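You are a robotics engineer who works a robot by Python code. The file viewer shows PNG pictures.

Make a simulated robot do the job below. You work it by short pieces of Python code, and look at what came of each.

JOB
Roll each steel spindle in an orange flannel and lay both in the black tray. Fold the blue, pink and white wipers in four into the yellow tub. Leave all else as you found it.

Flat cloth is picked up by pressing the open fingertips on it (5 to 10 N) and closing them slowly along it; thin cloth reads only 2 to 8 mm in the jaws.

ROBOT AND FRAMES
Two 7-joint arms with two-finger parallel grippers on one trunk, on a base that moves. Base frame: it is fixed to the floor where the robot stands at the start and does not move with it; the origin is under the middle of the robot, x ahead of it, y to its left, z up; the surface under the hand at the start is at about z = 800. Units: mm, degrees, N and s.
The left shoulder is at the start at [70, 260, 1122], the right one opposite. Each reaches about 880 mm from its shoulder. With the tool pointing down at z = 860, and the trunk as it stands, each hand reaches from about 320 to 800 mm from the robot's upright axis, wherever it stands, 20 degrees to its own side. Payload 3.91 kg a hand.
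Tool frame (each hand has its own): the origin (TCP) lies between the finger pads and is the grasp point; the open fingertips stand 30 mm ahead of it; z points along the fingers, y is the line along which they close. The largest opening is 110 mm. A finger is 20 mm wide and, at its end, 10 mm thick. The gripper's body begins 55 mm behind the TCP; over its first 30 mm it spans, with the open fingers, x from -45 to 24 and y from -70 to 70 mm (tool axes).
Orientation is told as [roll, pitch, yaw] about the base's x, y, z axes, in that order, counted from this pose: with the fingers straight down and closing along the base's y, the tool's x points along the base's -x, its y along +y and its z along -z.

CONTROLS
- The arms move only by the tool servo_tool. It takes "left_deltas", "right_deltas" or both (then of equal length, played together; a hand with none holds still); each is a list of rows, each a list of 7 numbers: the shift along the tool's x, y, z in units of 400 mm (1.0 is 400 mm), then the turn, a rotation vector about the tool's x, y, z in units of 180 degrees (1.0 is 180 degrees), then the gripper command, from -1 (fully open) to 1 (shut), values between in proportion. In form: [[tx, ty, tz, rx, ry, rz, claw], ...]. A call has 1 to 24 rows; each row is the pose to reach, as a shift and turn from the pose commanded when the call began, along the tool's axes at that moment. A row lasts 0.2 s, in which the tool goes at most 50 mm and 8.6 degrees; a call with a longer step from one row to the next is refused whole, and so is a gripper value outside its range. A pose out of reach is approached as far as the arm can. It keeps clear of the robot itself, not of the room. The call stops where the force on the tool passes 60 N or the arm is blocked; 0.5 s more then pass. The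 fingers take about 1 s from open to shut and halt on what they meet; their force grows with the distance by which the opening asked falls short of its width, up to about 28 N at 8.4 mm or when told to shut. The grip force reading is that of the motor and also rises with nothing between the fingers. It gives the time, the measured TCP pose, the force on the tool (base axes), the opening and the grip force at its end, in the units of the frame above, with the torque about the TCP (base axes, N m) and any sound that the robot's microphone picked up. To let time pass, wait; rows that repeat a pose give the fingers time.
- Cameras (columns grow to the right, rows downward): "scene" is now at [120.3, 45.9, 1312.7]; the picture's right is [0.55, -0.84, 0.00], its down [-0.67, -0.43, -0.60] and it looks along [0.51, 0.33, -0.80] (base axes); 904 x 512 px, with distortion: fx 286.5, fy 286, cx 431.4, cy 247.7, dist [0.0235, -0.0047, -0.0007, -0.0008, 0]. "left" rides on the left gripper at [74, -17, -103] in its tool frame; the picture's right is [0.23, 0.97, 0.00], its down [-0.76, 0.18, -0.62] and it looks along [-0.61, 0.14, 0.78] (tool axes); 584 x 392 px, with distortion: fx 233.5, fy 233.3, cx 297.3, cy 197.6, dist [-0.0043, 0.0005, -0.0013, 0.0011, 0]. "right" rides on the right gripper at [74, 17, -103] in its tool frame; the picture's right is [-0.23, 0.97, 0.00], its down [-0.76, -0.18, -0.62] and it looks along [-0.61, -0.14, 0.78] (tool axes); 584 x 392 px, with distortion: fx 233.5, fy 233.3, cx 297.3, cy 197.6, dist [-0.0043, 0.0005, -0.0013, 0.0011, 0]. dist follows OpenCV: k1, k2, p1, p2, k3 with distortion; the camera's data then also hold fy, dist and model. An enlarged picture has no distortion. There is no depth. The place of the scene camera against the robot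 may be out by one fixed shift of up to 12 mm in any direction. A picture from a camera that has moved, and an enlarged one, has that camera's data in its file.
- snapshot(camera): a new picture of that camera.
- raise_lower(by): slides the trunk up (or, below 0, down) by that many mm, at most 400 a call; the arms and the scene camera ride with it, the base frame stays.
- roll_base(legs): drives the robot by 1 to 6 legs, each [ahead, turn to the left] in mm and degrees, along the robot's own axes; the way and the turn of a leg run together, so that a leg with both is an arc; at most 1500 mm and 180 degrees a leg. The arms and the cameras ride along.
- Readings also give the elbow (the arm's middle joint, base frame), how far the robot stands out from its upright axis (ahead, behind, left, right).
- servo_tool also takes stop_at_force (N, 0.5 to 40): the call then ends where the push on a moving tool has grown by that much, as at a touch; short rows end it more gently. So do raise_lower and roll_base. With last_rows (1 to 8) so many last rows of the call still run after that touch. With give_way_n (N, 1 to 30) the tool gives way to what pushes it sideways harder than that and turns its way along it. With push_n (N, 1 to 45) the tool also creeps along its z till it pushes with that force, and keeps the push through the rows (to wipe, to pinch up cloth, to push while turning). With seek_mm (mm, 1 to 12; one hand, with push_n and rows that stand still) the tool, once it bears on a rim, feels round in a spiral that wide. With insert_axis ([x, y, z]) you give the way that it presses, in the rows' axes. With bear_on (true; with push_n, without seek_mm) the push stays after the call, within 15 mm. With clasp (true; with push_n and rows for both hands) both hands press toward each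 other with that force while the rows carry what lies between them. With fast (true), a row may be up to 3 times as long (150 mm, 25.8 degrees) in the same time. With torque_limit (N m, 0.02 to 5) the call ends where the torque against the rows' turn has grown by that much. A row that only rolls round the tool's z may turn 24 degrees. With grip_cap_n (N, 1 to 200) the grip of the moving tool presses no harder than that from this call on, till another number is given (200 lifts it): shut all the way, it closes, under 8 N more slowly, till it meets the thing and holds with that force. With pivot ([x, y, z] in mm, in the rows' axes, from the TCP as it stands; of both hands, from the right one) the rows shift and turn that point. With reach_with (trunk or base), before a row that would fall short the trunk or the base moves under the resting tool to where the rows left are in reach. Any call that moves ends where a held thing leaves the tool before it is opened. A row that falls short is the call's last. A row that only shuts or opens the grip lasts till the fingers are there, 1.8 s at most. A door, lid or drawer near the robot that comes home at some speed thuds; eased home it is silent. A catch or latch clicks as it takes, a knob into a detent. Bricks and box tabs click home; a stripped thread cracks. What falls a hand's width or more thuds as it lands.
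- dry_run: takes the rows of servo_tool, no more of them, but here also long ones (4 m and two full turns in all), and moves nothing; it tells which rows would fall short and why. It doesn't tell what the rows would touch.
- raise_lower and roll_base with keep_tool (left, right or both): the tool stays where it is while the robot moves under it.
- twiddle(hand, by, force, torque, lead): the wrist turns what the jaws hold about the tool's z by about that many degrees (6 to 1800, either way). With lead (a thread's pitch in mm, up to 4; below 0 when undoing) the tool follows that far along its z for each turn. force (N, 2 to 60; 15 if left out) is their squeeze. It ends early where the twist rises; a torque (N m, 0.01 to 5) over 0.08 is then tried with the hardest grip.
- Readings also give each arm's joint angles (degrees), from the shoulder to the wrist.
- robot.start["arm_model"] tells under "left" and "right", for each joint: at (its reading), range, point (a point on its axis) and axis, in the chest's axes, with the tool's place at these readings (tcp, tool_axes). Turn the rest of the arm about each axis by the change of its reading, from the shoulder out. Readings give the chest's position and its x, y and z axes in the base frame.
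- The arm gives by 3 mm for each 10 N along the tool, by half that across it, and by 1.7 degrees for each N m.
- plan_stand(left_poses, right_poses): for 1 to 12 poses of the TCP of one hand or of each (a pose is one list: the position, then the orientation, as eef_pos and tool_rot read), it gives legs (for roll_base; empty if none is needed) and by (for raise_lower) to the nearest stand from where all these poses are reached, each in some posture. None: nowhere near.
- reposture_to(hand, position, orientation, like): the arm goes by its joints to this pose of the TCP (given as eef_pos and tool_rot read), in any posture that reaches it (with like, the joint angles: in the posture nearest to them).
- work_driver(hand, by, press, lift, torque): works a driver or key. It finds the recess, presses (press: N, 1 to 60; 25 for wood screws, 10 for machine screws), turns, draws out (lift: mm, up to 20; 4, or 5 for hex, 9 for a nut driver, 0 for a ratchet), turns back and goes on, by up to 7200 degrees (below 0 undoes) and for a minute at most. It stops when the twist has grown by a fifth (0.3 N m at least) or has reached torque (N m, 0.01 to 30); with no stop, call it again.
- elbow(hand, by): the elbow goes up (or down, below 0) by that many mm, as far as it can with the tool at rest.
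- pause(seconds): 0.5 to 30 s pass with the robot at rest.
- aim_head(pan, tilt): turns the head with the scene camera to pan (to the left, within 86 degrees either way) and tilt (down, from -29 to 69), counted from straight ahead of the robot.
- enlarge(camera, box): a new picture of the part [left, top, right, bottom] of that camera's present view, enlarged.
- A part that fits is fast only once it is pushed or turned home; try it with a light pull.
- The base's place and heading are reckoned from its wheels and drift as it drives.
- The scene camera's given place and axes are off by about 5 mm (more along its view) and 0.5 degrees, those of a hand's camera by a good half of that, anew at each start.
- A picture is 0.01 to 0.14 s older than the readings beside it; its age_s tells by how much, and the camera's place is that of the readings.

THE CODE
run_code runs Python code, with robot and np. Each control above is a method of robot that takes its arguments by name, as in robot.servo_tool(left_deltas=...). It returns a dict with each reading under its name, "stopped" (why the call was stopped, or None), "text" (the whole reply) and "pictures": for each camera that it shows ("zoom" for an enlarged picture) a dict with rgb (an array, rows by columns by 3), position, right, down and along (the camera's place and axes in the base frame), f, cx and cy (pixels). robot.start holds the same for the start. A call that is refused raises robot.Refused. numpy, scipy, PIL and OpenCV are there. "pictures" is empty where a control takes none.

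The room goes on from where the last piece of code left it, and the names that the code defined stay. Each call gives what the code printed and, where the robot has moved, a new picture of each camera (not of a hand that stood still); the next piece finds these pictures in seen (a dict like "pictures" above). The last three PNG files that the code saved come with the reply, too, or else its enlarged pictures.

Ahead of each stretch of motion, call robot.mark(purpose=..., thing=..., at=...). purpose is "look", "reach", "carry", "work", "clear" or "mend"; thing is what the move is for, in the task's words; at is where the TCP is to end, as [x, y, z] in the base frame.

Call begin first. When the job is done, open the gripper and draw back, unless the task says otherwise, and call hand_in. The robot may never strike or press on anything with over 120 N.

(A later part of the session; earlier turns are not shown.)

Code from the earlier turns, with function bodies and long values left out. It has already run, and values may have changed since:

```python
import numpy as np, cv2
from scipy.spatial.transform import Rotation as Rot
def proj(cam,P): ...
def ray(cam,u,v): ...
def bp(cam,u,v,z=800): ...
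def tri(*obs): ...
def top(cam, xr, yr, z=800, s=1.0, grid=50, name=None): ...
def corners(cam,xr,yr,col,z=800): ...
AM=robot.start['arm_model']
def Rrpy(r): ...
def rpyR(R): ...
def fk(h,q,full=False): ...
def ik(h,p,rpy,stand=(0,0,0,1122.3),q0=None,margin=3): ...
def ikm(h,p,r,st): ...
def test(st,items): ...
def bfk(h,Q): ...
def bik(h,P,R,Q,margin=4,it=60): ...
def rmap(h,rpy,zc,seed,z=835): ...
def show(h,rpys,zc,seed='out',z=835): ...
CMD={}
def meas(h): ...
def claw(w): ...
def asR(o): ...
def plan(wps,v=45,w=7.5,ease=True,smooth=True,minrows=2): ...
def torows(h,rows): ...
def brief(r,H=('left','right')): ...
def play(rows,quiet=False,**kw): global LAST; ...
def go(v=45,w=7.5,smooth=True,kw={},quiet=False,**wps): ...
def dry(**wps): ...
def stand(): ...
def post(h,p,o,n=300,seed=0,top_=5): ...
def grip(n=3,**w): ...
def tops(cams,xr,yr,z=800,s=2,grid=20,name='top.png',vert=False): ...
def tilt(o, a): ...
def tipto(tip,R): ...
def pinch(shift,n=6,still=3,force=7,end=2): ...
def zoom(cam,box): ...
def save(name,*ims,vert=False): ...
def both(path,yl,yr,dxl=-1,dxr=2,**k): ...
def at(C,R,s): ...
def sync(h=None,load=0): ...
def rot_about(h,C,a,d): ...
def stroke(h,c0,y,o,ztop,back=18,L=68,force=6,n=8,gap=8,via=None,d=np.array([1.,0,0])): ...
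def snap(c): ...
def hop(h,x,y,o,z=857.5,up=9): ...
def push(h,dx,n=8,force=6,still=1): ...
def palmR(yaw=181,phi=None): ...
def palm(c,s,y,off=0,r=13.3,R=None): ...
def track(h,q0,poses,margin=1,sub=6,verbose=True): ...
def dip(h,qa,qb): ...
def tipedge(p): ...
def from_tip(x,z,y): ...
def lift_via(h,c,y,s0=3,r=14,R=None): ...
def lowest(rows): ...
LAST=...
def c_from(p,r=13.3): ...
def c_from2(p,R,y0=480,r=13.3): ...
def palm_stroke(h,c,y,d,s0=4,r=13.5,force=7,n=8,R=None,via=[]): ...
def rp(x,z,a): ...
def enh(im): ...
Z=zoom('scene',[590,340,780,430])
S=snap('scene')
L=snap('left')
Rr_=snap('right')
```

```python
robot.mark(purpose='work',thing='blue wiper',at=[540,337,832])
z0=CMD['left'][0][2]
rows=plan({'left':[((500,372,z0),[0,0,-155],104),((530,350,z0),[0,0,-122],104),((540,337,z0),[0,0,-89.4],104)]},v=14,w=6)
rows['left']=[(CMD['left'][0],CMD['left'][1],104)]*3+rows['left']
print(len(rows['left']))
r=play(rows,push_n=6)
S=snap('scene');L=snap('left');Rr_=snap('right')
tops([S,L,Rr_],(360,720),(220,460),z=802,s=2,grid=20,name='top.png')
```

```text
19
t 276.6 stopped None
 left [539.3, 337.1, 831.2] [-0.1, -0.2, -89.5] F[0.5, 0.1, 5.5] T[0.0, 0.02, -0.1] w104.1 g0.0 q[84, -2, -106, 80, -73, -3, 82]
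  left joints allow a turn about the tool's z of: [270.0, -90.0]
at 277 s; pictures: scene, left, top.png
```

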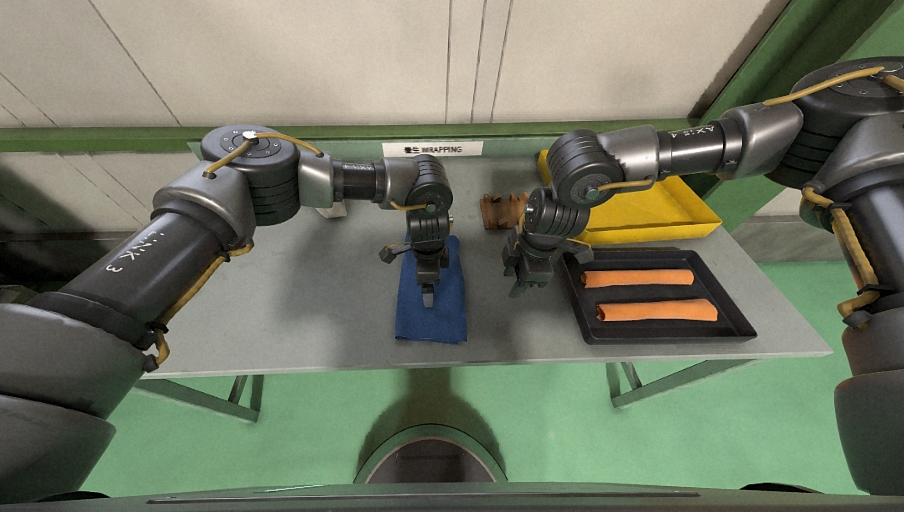

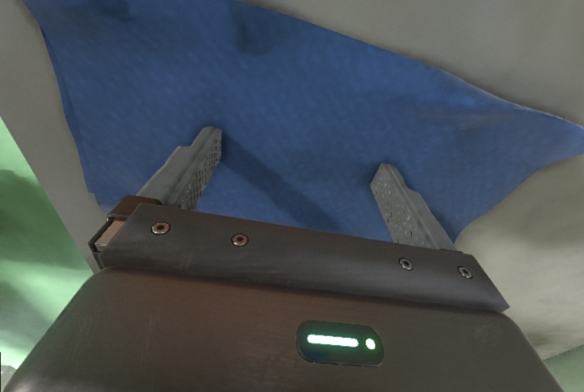

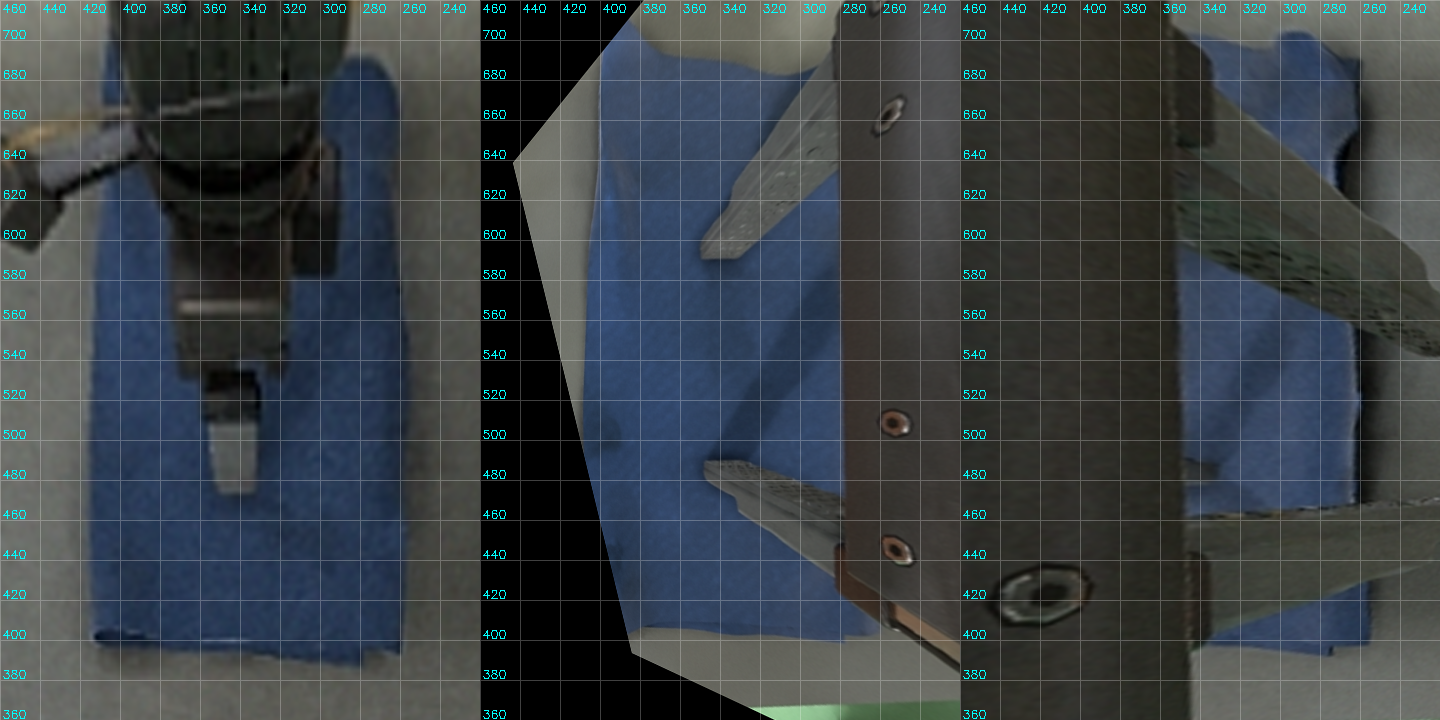

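```python
pL=[0,-9,-85];pR=[0,-9,95]
RL=asR(pL);RR=asR(pR)
tL=np.array([554,395,802.]);tR=np.array([544,276,802.])
dry(left=[((541,342,858),[0,-2,-89],90),(tipto(tL+[0,0,25],RL),pL,44),(tipto(tL,RL),pL,44),(tipto(tL+[-40,0,220],RL),pL,0)],
    right=[((505,175,898),[0,-6,91],44),(tipto(tR+[0,0,25],RR),pR,44),(tipto(tR,RR),pR,44),(tipto(tR+[-40,0,220],RR),pR,0)])
for d in (560,600,650,690,720):
  for a in (20,10,0,-10,-20,-30):
    R1=tilt([0,-9,-89.4],a)
    o=post('left',tipto((42+d,338+60,825),R1),R1,n=100,top_=1)[0]
    print(d,a,o[1],end=' | ')
  print()
```

```text
every row is in reach
560 20 18.8 | 560 10 22.4 | 560 0 25.7 | 560 -10 27.7 | 560 -20 28.4 | 560 -30 31.1 | 
600 20 8.1 | 600 10 20.7 | 600 0 24.9 | 600 -10 28.0 | 600 -20 30.9 | 600 -30 33.5 | 
650 20 -11.4 | 650 10 11.8 | 650 0 20.3 | 650 -10 28.3 | 650 -20 32.6 | 650 -30 35.9 | 
690 20 -46.4 | 690 10 -12.2 | 690 0 13.6 | 690 -10 22.1 | 690 -20 29.8 | 690 -30 34.5 | 
720 20 -70.7 | 720 10 -37.5 | 720 0 -5.2 | 720 -10 15.9 | 720 -20 25.9 | 720 -30 32.6 |
at 277 s; pictures: scene
```

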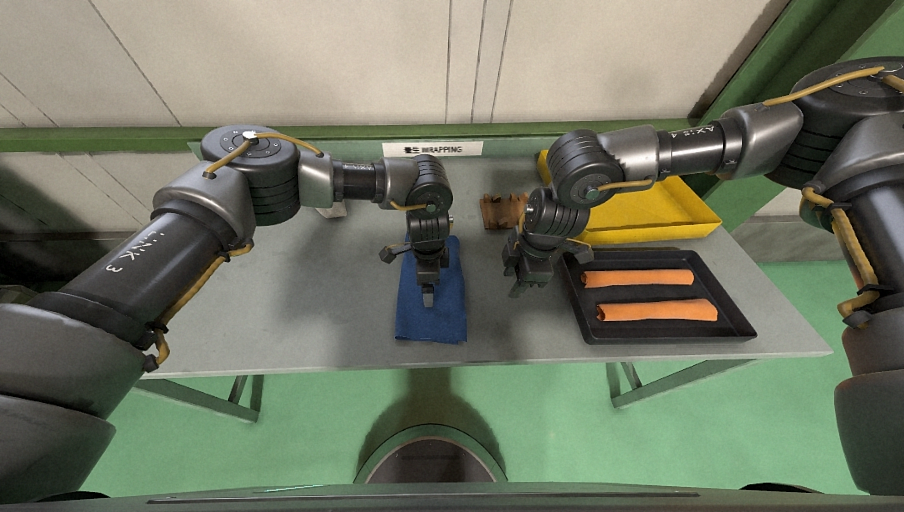

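```python
pL=[0,-9,-93];pR=[0,-9,87]
RL=asR(pL);RR=asR(pR)
tL=np.array([552,395,802.]);tR=np.array([546,276,802.])
robot.mark(purpose='reach',thing='blue wiper, middle fold line',at=list(tipto(tL,RL)))
r=go(left=[((540,339,848),[0,-1,-89.5],100),(tipto(tL+[-2,-8,30],RL),pL,55),(tipto(tL+[0,0,24],RL),pL,44),(tipto(tL+[0,0,16],RL),pL,44)],
    right=[((498,165,899),[0,-6,91],44),(tipto(tR+[-15,-45,52],RR),pR,44),(tipto(tR+[0,-2,30],RR),pR,44),(tipto(tR+[0,0,16],RR),pR,44)],v=[20,35,30,15])
S=snap('scene');L=snap('left');Rr_=snap('right')
tops([S,L,Rr_],(360,720),(220,460),z=802,s=2,grid=20,name='top.png')
```

```text
t 278.3 stopped None
 left [553.1, 399.8, 847.0] [-0.2, -8.7, -93.0] F[-0.1, -0.3, -0.2] T[0.02, 0.0, -0.01] w43.9 g0.0 q[85, 13, -105, 90, -65, -2, 73]
 right [546.2, 270.3, 847.7] [0.2, -9.0, 87.0] F[0.0, 0.3, 0.2] T[-0.05, 0.0, 0.01] w43.0 g0.1 q[89, 13, -112, 94, -59, -1, 84]
  left joints allow a turn about the tool's z of: [260.0, -100.0] | right joints allow a turn about the tool's z of: [90.0, -270.0]
at 278 s; pictures: scene, right, left, top.png
```

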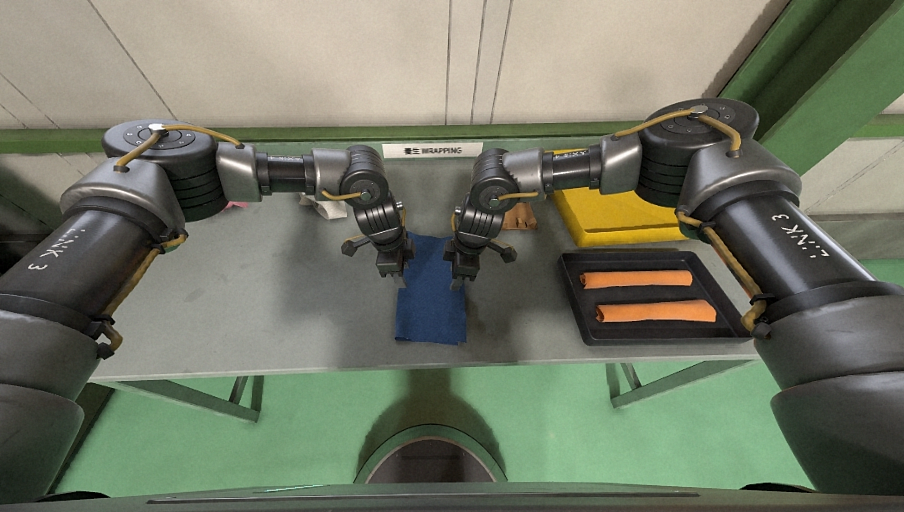

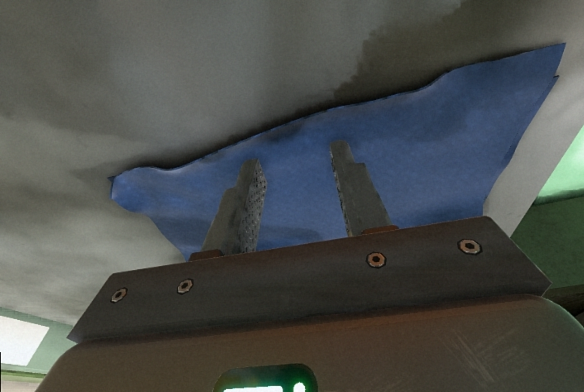

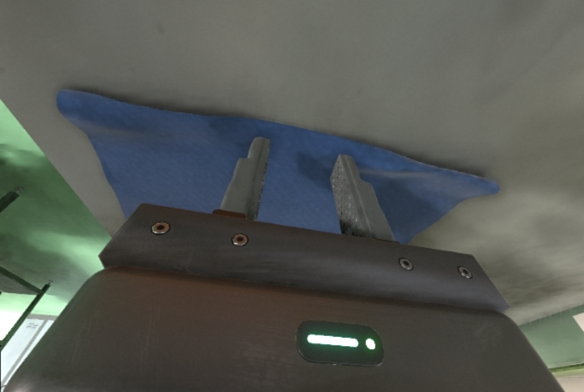

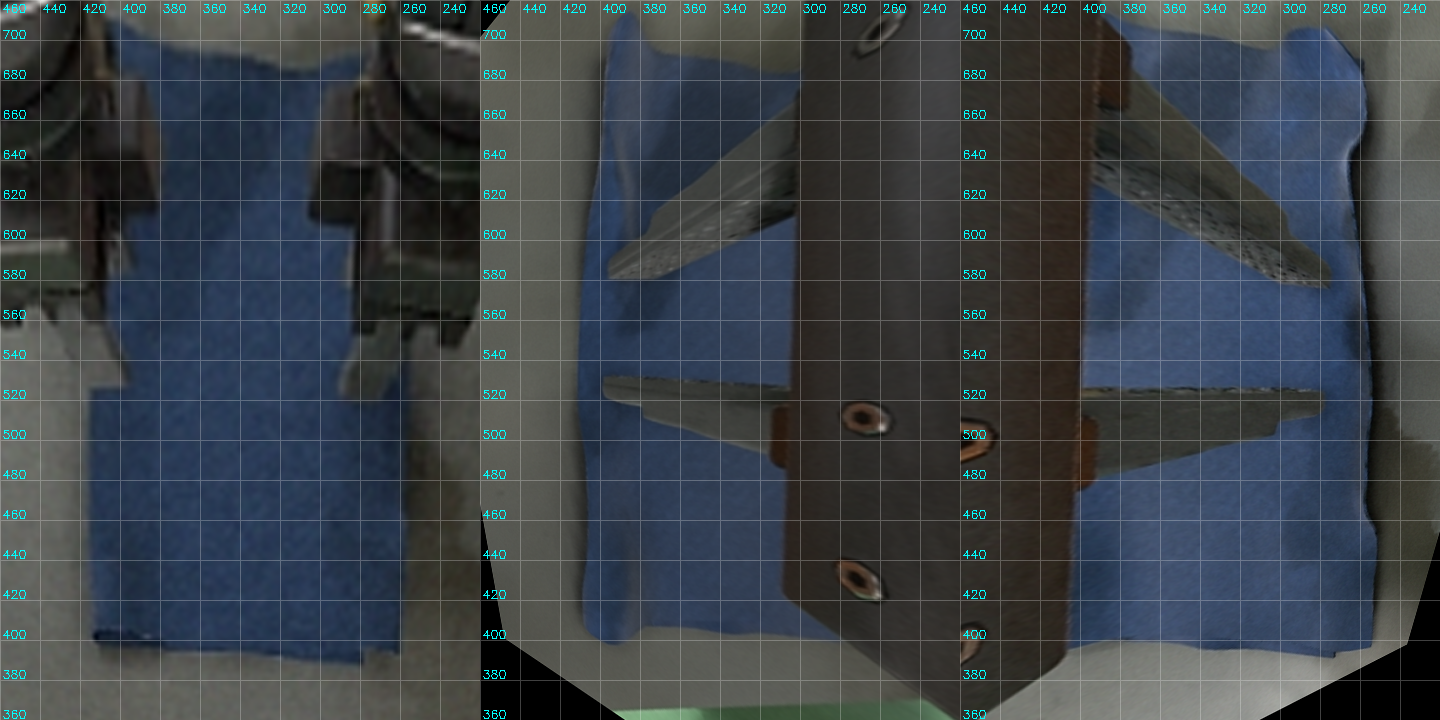

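```python
tL=np.array([552,398,802.]);tR=np.array([547,278,802.])
robot.mark(purpose='work',thing='blue wiper, second fold',at=list(tipto(tL,RL)))
r=go(left=[(tipto(tL+[0,0,2],RL),pL,44)],right=[(tipto(tR+[0,0,2],RR),pR,44)],v=10,quiet=True)
r=pinch({'left':[0,0,0],'right':[0,0,0]},n=9,force=8)
S=snap('scene');L=snap('left');Rr_=snap('right')
save('z.png',zoom('scene',[370,210,500,360]))
```

```text
t 287.3 stopped None
 left [551.8, 401.3, 831.6] [-0.1, -8.8, -93.0] F[-0.9, -1.1, 8.6] T[-0.08, -0.01, -0.02] w3.4 g28.0 q[84, 13, -106, 89, -64, -3, 72]
 right [546.1, 274.2, 832.6] [-0.4, -9.0, 87.2] F[0.1, 0.4, 5.2] T[0.1, -0.04, 0.01] w2.2 g28.2 q[87, 12, -112, 92, -59, -3, 83]
  left joints allow a turn about the tool's z of: [260.0, -110.0] | right joints allow a turn about the tool's z of: [100.0, -270.0]
at 287 s; pictures: scene, right, left, z.png
```

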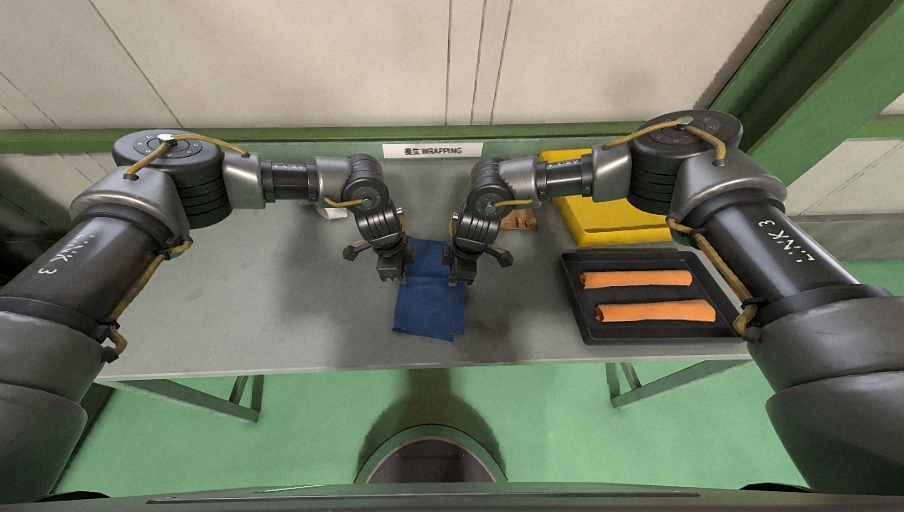

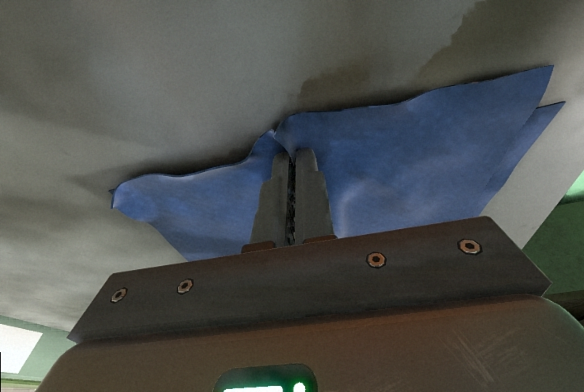

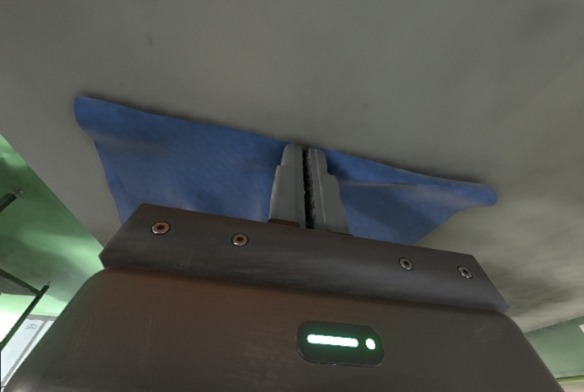

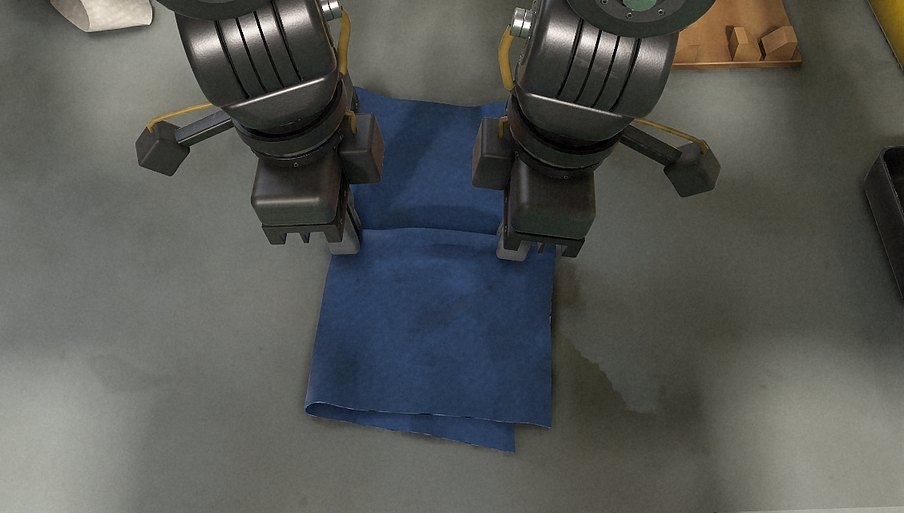

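```python
Z1=zoom('scene',[380,225,490,355])
tops([Z1,L,Rr_],(360,720),(220,460),z=801,s=2,grid=20,name='top.png')
Z2=zoom('right',[80,120,330,260]);Z3=zoom('right',[330,40,584,220])
save('z.png',Z2,Z3,vert=True) if Z2['rgb'].shape[1]==Z3['rgb'].shape[1] else print('sz')
```

```text
at 287 s; pictures: top.png, z.png
```

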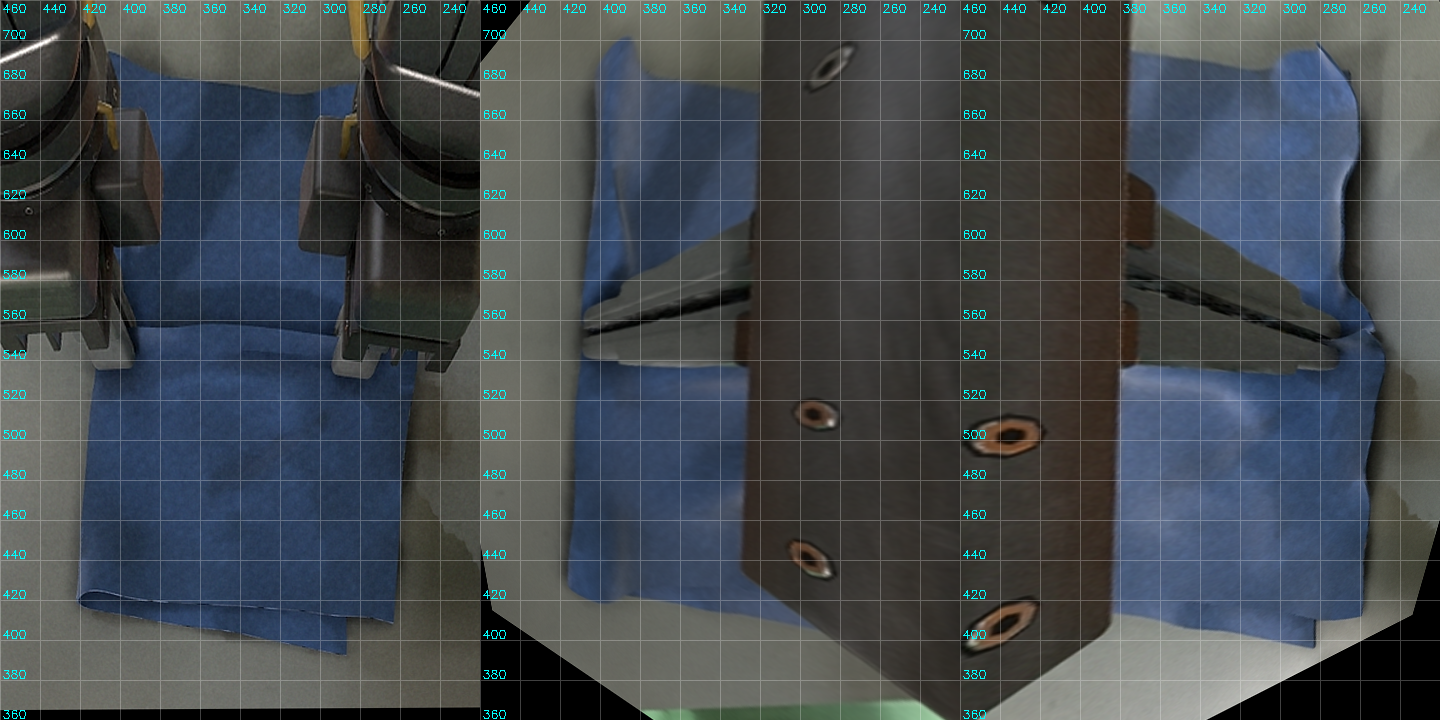

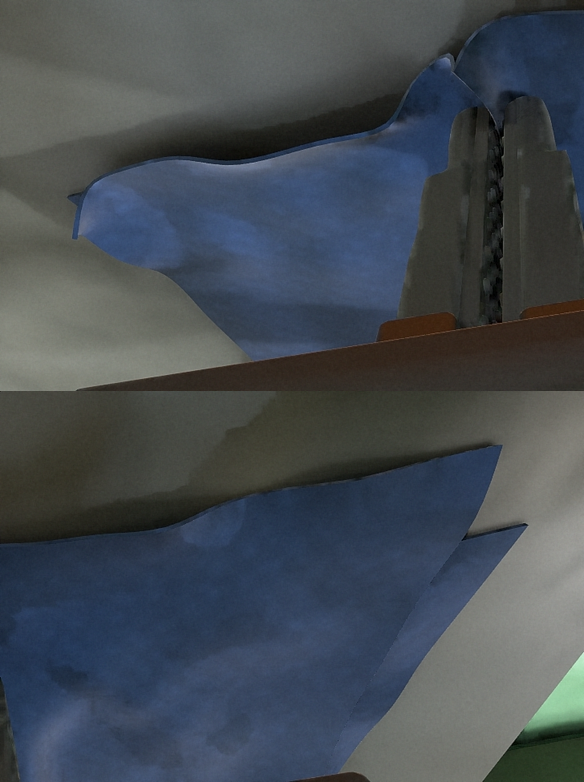

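```python
pR=[0,-10,87];RR=asR(pR);tR=np.array([547,291,802.])
dry(right=[(tipto(tR+[0,0,8],RR),pR,46),(tipto(tR,RR),pR,46),(tipto(tR,RR),pR,0)])
robot.mark(purpose='mend',thing='blue wiper, grip both layers',at=list(tipto(tR,RR)))
p,R=CMD['right']
r=play({'right':[(p,R,w) for w in (8,15,22,29,36,36)]},push_n=6)
p,R=meas('right')
r=go(right=[(p+[0,0,9],R,40),(tipto(tR+[0,0,11],RR),pR,46),(tipto(tR+[0,0,3],RR),pR,46)],v=10)
Z1=zoom('scene',[380,225,490,355]);L=snap('left');Rr_=snap('right')
tops([Z1,L,Rr_],(360,720),(220,460),z=801,s=2,grid=20,name='top.png')
```

```text
every row is in reach
t 289.4 stopped None
 right [546.7, 274.2, 832.5] [0.0, -9.0, 87.4] F[-1.0, -1.0, 6.8] T[0.01, -0.05, -0.01] w35.1 g0.1 q[87, 12, -112, 92, -59, -2, 82]
  right joints allow a turn about the tool's z of: [100.0, -270.0]
t 292.2 stopped None
 right [547.0, 284.8, 833.6] [-0.4, -9.8, 87.0] F[0.1, 0.0, 1.2] T[0.03, 0.0, 0.0] w44.1 g0.0 q[86, 11, -111, 91, -59, -3, 83]
  right joints allow a turn about the tool's z of: [100.0, -270.0]
at 292 s; pictures: scene, right, top.png
```

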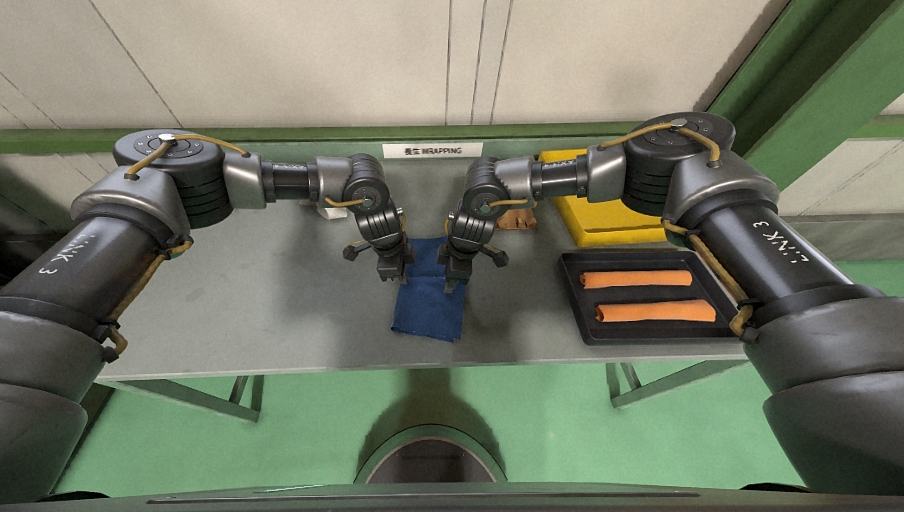

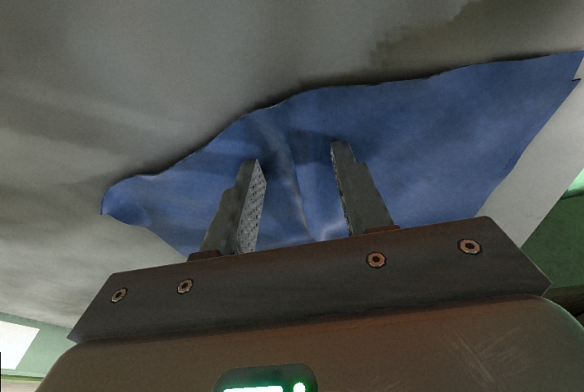

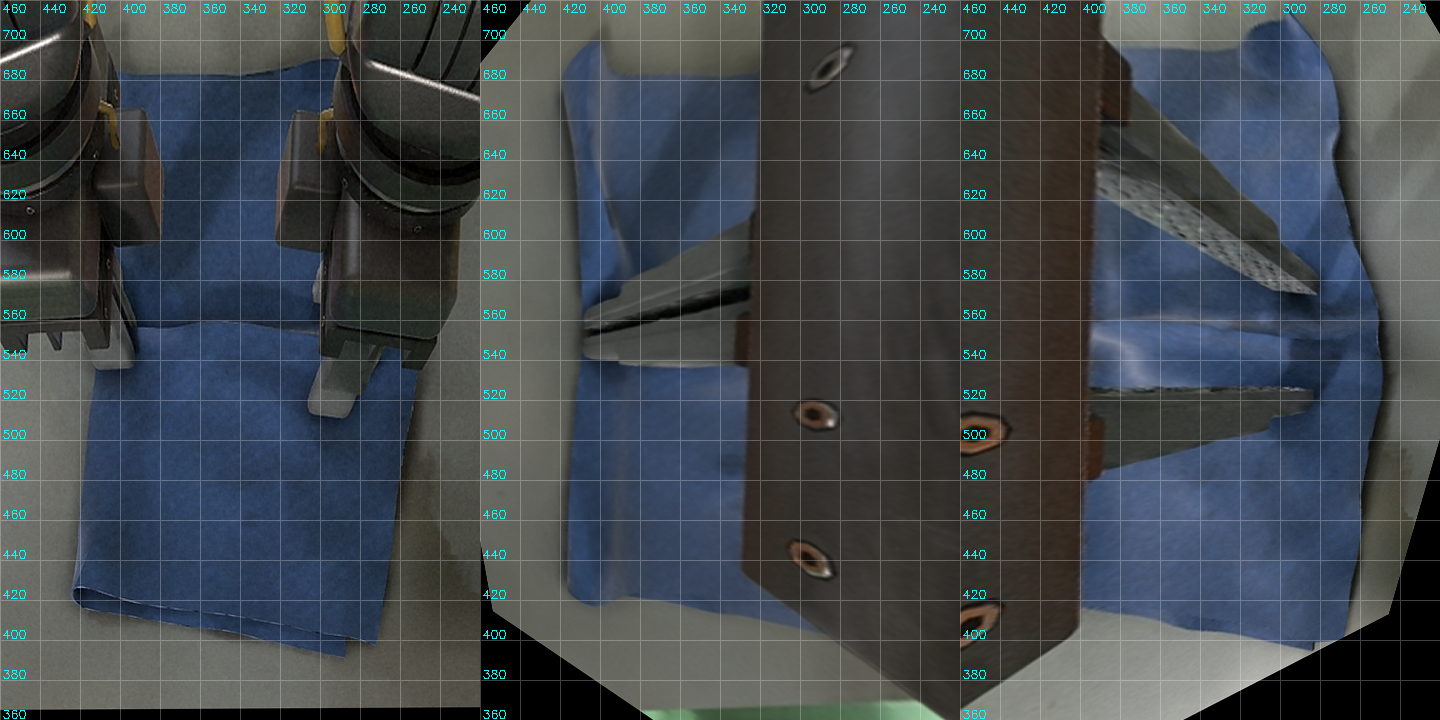

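```python
robot.mark(purpose='work',thing='blue wiper, second fold',at=list(tipto(tR,RR)))
r=pinch({'right':[0,0,0]},n=9,force=9)
Z1=zoom('scene',[380,225,490,355]);L=snap('left');Rr_=snap('right')
tops([Z1,L,Rr_],(360,720),(220,460),z=801,s=2,grid=20,name='top.png')
```

```text
t 301.6 stopped None
 right [546.7, 285.9, 833.2] [-0.1, -9.9, 86.7] F[-1.2, -0.9, 8.8] T[0.03, 0.07, 0.01] w6.8 g6.4 q[86, 11, -111, 91, -59, -3, 83]
  right joints allow a turn about the tool's z of: [100.0, -270.0]
at 302 s; pictures: scene, right, top.png
```

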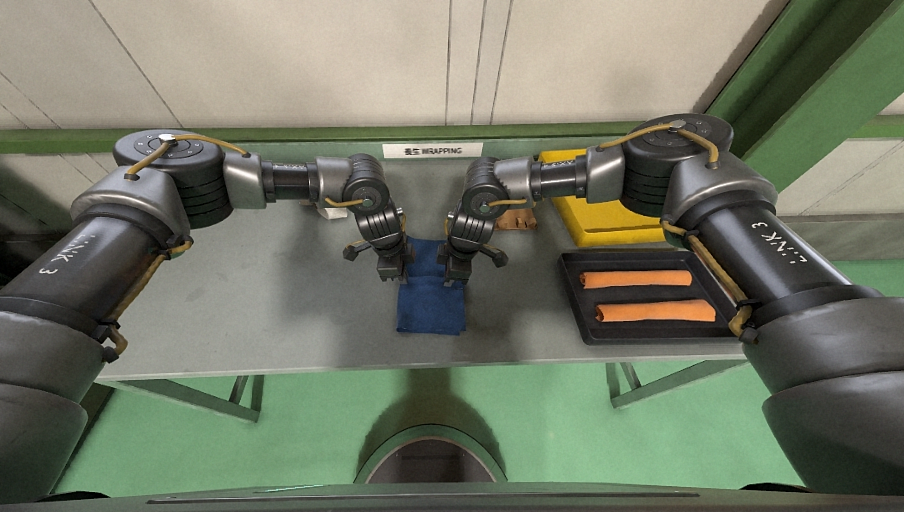

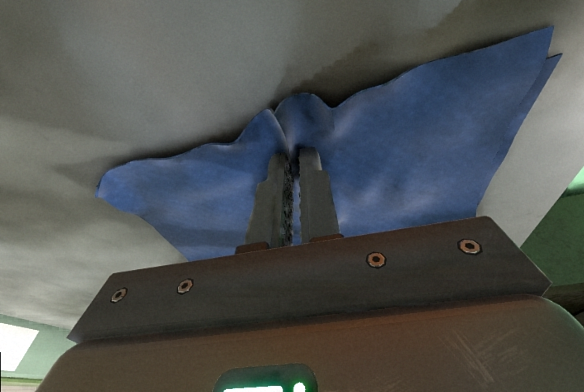

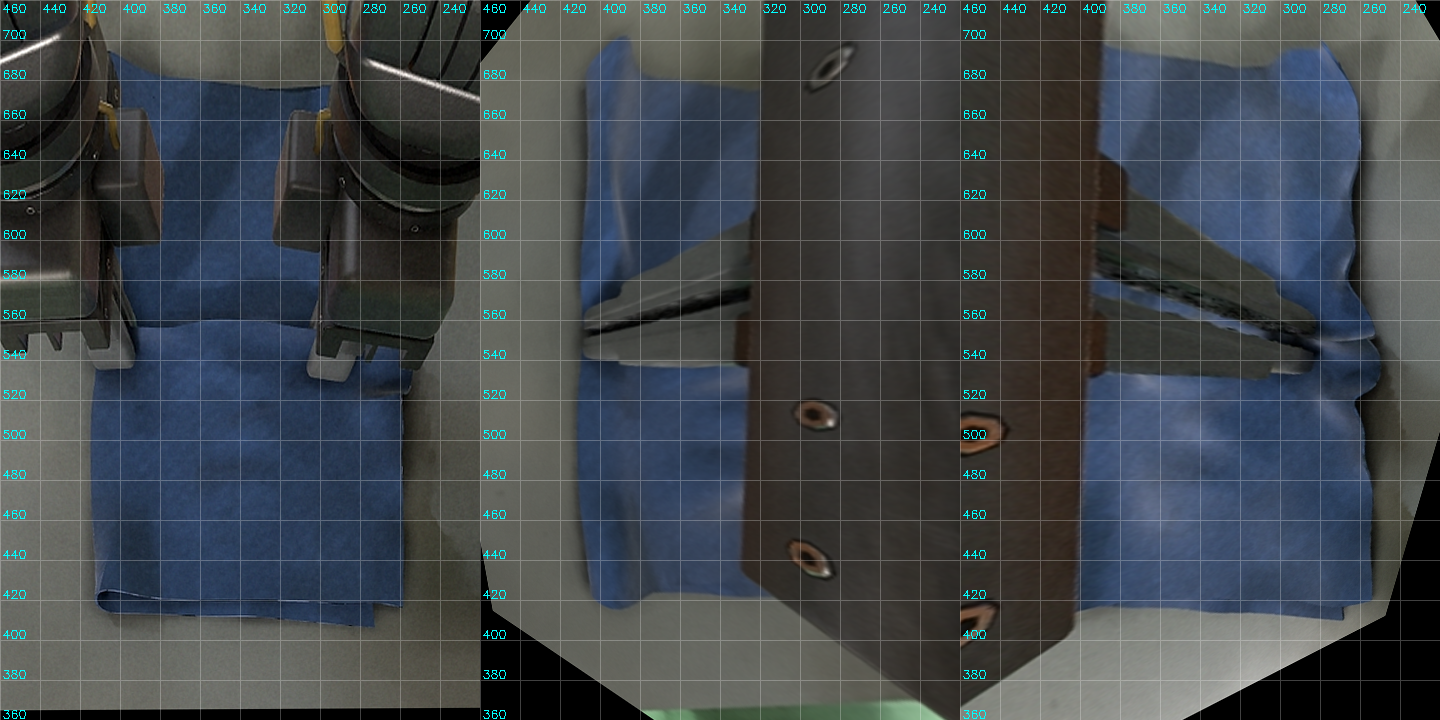

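```python
pl,Rl=CMD['left'];pr,Rr0=CMD['right']
robot.mark(purpose='work',thing='blue wiper, second fold',at=list(pl+[-25,0,205]))
r=go(left=[(pl+[0,0,8],None,0),(pl+[0,0,110],None,0),(pl+[-25,0,205],None,0)],right=[(pr+[0,0,8],None,0),(pr+[0,0,110],None,0),(pr+[-25,0,205],None,0)],v=[4,22,30])
Z1=zoom('scene',[350,170,530,350]);save('z.png',Z1)
```

```text
t 304.9 stopped None
 left [528.3, 401.4, 1031.9] [-0.3, -8.6, -93.0] F[0.1, -0.1, -0.3] T[0.0, -0.01, -0.03] w3.4 g28.1 q[108, 16, -101, 105, -71, 16, 88]
 right [522.5, 286.0, 1034.1] [0.1, -9.8, 86.6] F[0.2, -0.6, 0.1] T[0.08, 0.02, 0.0] w2.2 g28.3 q[109, 14, -102, 107, -68, 14, 98]
  left joints allow a turn about the tool's z of: [270.0, -80.0] | right joints allow a turn about the tool's z of: [70.0, -280.0]
at 305 s; pictures: scene, right, left, z.png
```

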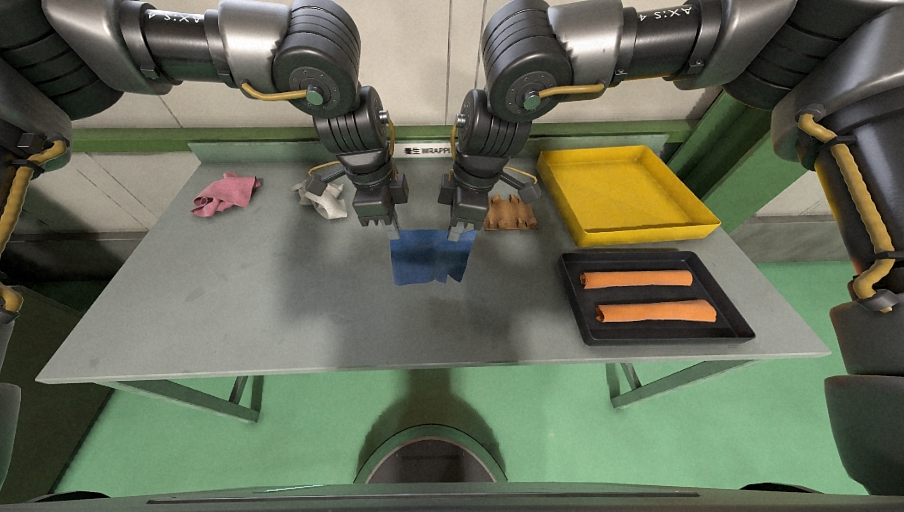

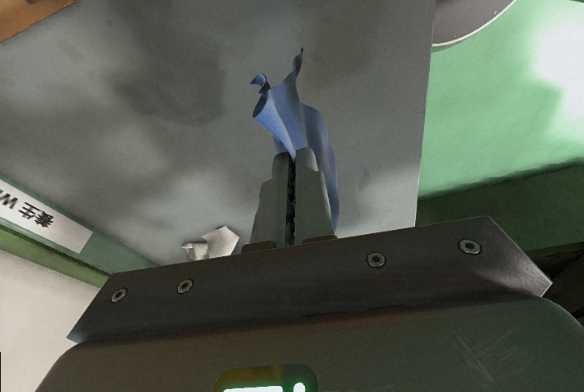

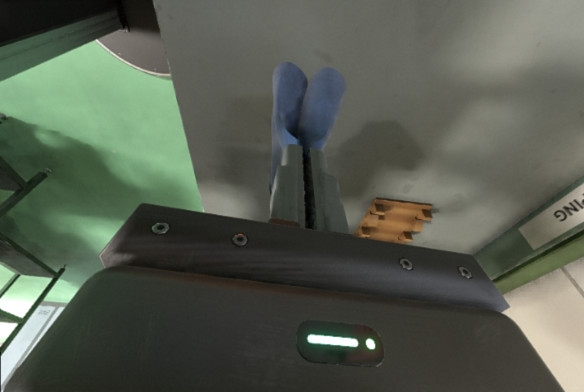

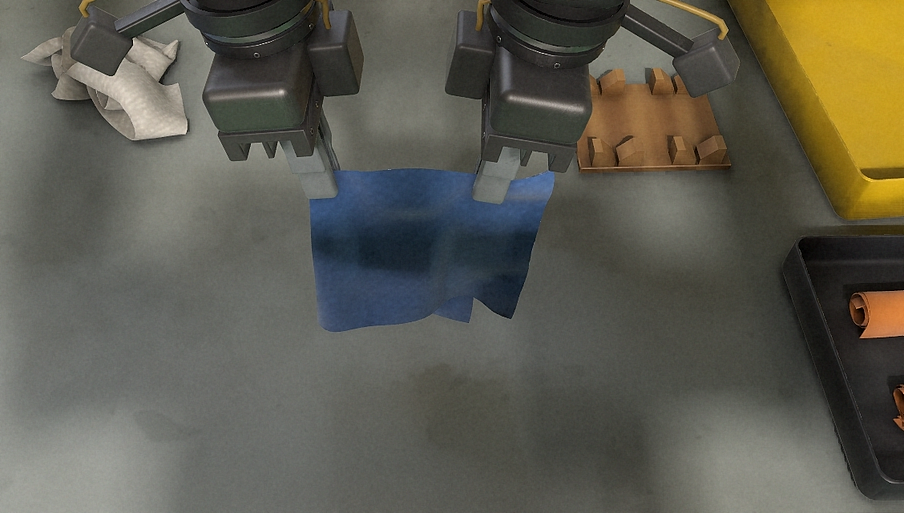

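```python
Zt=zoom('scene',[520,130,740,260]);S=snap('scene')
tops([Zt],(620,1100),(-460,20),z=860,s=1.6,grid=20,name='top.png')
Za=zoom('right',[200,30,400,170]);Zb=zoom('left',[210,30,410,170])
save('z.png',Za,Zb)
save('zt.png',Zt)
```

```text
at 307 s; pictures: top.png, z.png, zt.png
```

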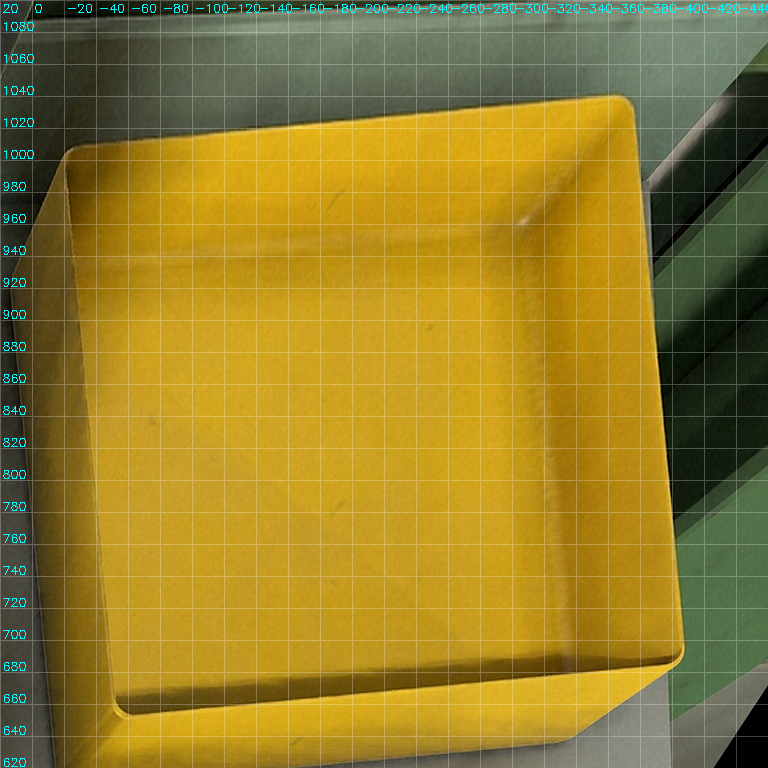

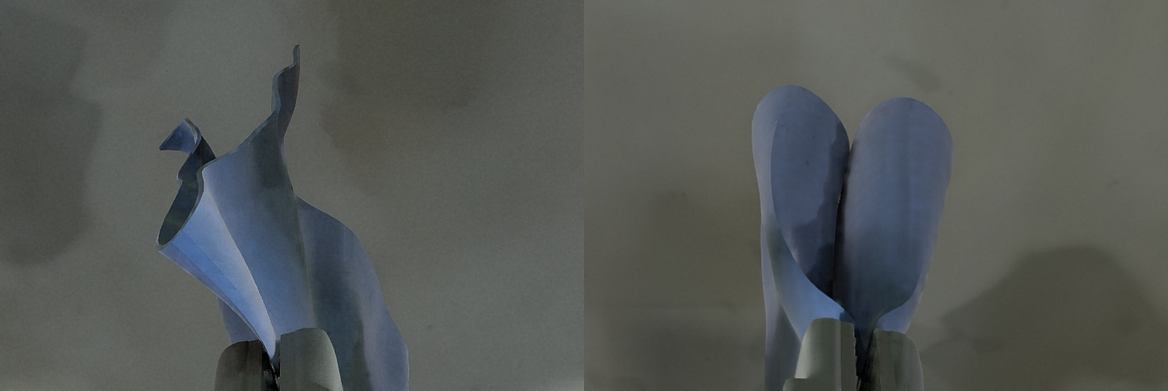

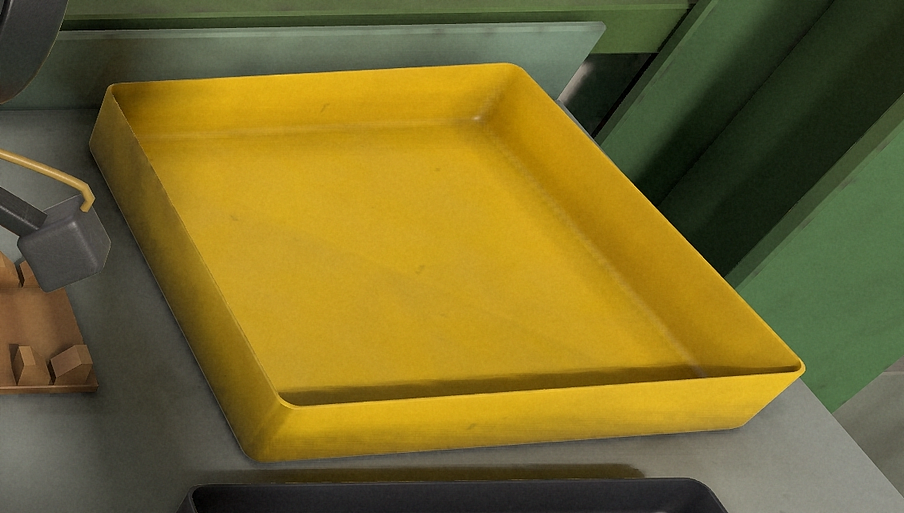

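```python
for uv in [(713,292),(760,264),(700,250),(830,353),(38,380),(668,136),(190,145),(205,163)]:
    print(uv,np.round(bp(S,*uv,0)),np.round(bp(S,*uv,800)))
pl,Rl=CMD['left'];pr,Rr0=CMD['right']
TL=pl+30*Rl[:,2];TR=pr+30*Rr0[:,2];print(TL,TR,np.linalg.norm(TL-TR))
SEP=np.linalg.norm(TL-TR)
def two(c,yaw=0,a=0,sep=None,w=0,lean=(9,10)):
    """tips centred at c, heading yaw, tilt a (>0 fingers point back)"""
    sep=sep or SEP;Rz=Rot.from_euler('z',yaw,degrees=True).as_matrix();out=[]
    for s,y0,l in ((1,-90,lean[0]),(-1,90,lean[1])):
        R=Rz@tilt([0,-l,y0],a);out.append((tipto(np.array(c,float)+Rz@[0,s*sep/2,0],R),R,w))
    return out
def both(seq): return dict(left=[s[0] for s in seq],right=[s[1] for s in seq])
b=np.array([42,332,0])
seq=[two(b+[345,-12,1010],5.9,10),two(b+[345,-12,975],5.9,10),two(b+[392,-7,950],5.9,10),two(b+[445,-2,905],5.9,10),two(b+[505,4,870],5.9,10),two(b+[600,14,835],5.9,5),two(b+[715,26,828],5.9,-10)]
dry(**both(seq))
for h in ('left','right'): track(h,LAST[h+'_joint angles'],[(p,R) for p,R,w in both(seq)[h]])
```

```text
(713, 292) [  974. -1208.     0.] [ 520. -333.  800.]
(760, 264) [ 1164. -1588.     0.] [ 602. -497.  800.]
(700, 250) [ 1266. -1303.     0.] [ 646. -374.  800.]
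(830, 353) [  648. -1560.     0.] [ 379. -485.  800.]
(38, 380) [ 510. 2097.    0.] [ 320. 1095.  800.]
(668, 136) [ 2534. -1735.     0.] [1194. -561.  800.]
(190, 145) [2369. 2387.    0.] [1123. 1221.  800.]
(205, 163) [2122. 2144.    0.] [1016. 1116.  800.]
[ 526.6  396.7 1004.4] [ 522.2  291.4 1006. ] 105.38849060981038
every row is in reach
[ 386.  378. 1039.] err 0.0 [106.  14. -92. 128. -69.  17. 125.] elbow [ 470.  655. 1321.]
[ 386.  378. 1004.] err 0.0 [102.  13. -95. 128. -68.  12. 123.] elbow [ 477.  650. 1294.]
[433. 383. 979.] err 0.0 [100.  15. -98. 118. -68.  12. 111.] elbow [ 479.  659. 1275.]
[486. 388. 934.] err 0.0 [  95.   14. -103.  105.  -67.   11.   98.] elbow [ 483.  656. 1246.]
[546. 394. 899.] err 0.0 [  93.   12. -108.   89.  -65.   14.   84.] elbow [ 487.  639. 1227.]
[639. 403. 865.] err 0.0 [  91.    4. -115.   63.  -61.   19.   69.] elbow [ 490.  593. 1208.]
[746. 415. 857.] err 0.0 [  88.   -4. -124.   38.  -52.   21.   58.] elbow [ 485.  540. 1185.]
[ 398.  263. 1039.] err 0.0 [109.  19. -96. 128. -66.  21. 109.] elbow [ 460.  -21. 1332.]
[ 398.  263. 1004.] err 0.0 [105.  18. -99. 128. -66.  15. 108.] elbow [ 469.  -17. 1305.]
[445. 268. 979.] err 0.0 [ 102.   17. -102.  117.  -66.   15.   97.] elbow [ 474.  -11. 1287.]
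[498. 273. 934.] err 0.0 [  98.   15. -107.  103.  -65.   15.   85.] elbow [ 482.    6. 1258.]
[558. 279. 899.] err 0.0 [  95.   10. -112.   84.  -63.   19.   72.] elbow [ 488.   38. 1237.]
[651. 289. 864.] err 0.0 [  91.   -1. -120.   56.  -59.   27.   57.] elbow [ 488.  104. 1209.]
[758. 300. 857.] err 0.0 [  84.  -14. -138.   20.  -45.   40.   53.] elbow [ 468.  183. 1158.]
at 307 s; pictures: scene
```

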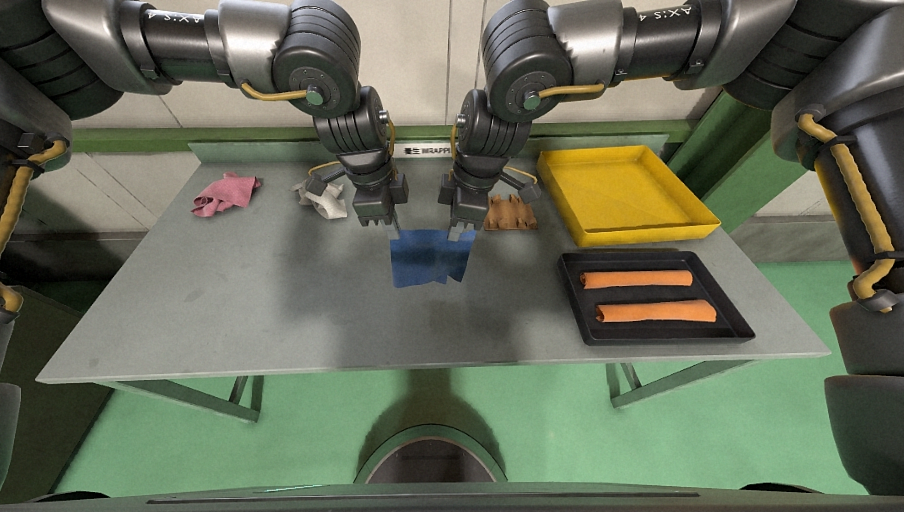

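```python
robot.mark(purpose='carry',thing='blue wiper to the yellow tub',at=[620,-147,1040])
r=go(**both([two(b+[345,-8,1012],5.3,10)]),v=28,quiet=True)
r=robot.roll_base(legs=[[92,-75.6],[376,0],[92,75.6]]);LAST=dict(r);sync();brief(r);print(r['robot x, y, heading'],r['stands out'])
S=snap('scene');tops([S],(560,1100),(-460,40),z=860,s=1.5,grid=20,name='top.png')
```

```text
t 318.0 stopped None
 left [613.6, -95.1, 1039.8] [-10.3, -8.9, -83.3] F[0.5, 0.1, -0.6] T[-0.04, 0.07, -0.07] w3.3 g28.2 q[109, 15, -95, 128, -65, 18, 124]
 right [621.6, -210.7, 1039.6] [10.4, -9.9, 93.2] F[0.0, -0.2, 0.0] T[0.02, 0.01, -0.03] w2.2 g27.8 q[108, 18, -96, 128, -66, 21, 109]
[264.1, -136.9, -0.6] [500.0, 280.0, 400.0, 420.0]
at 318 s; pictures: scene, right, left, top.png
```

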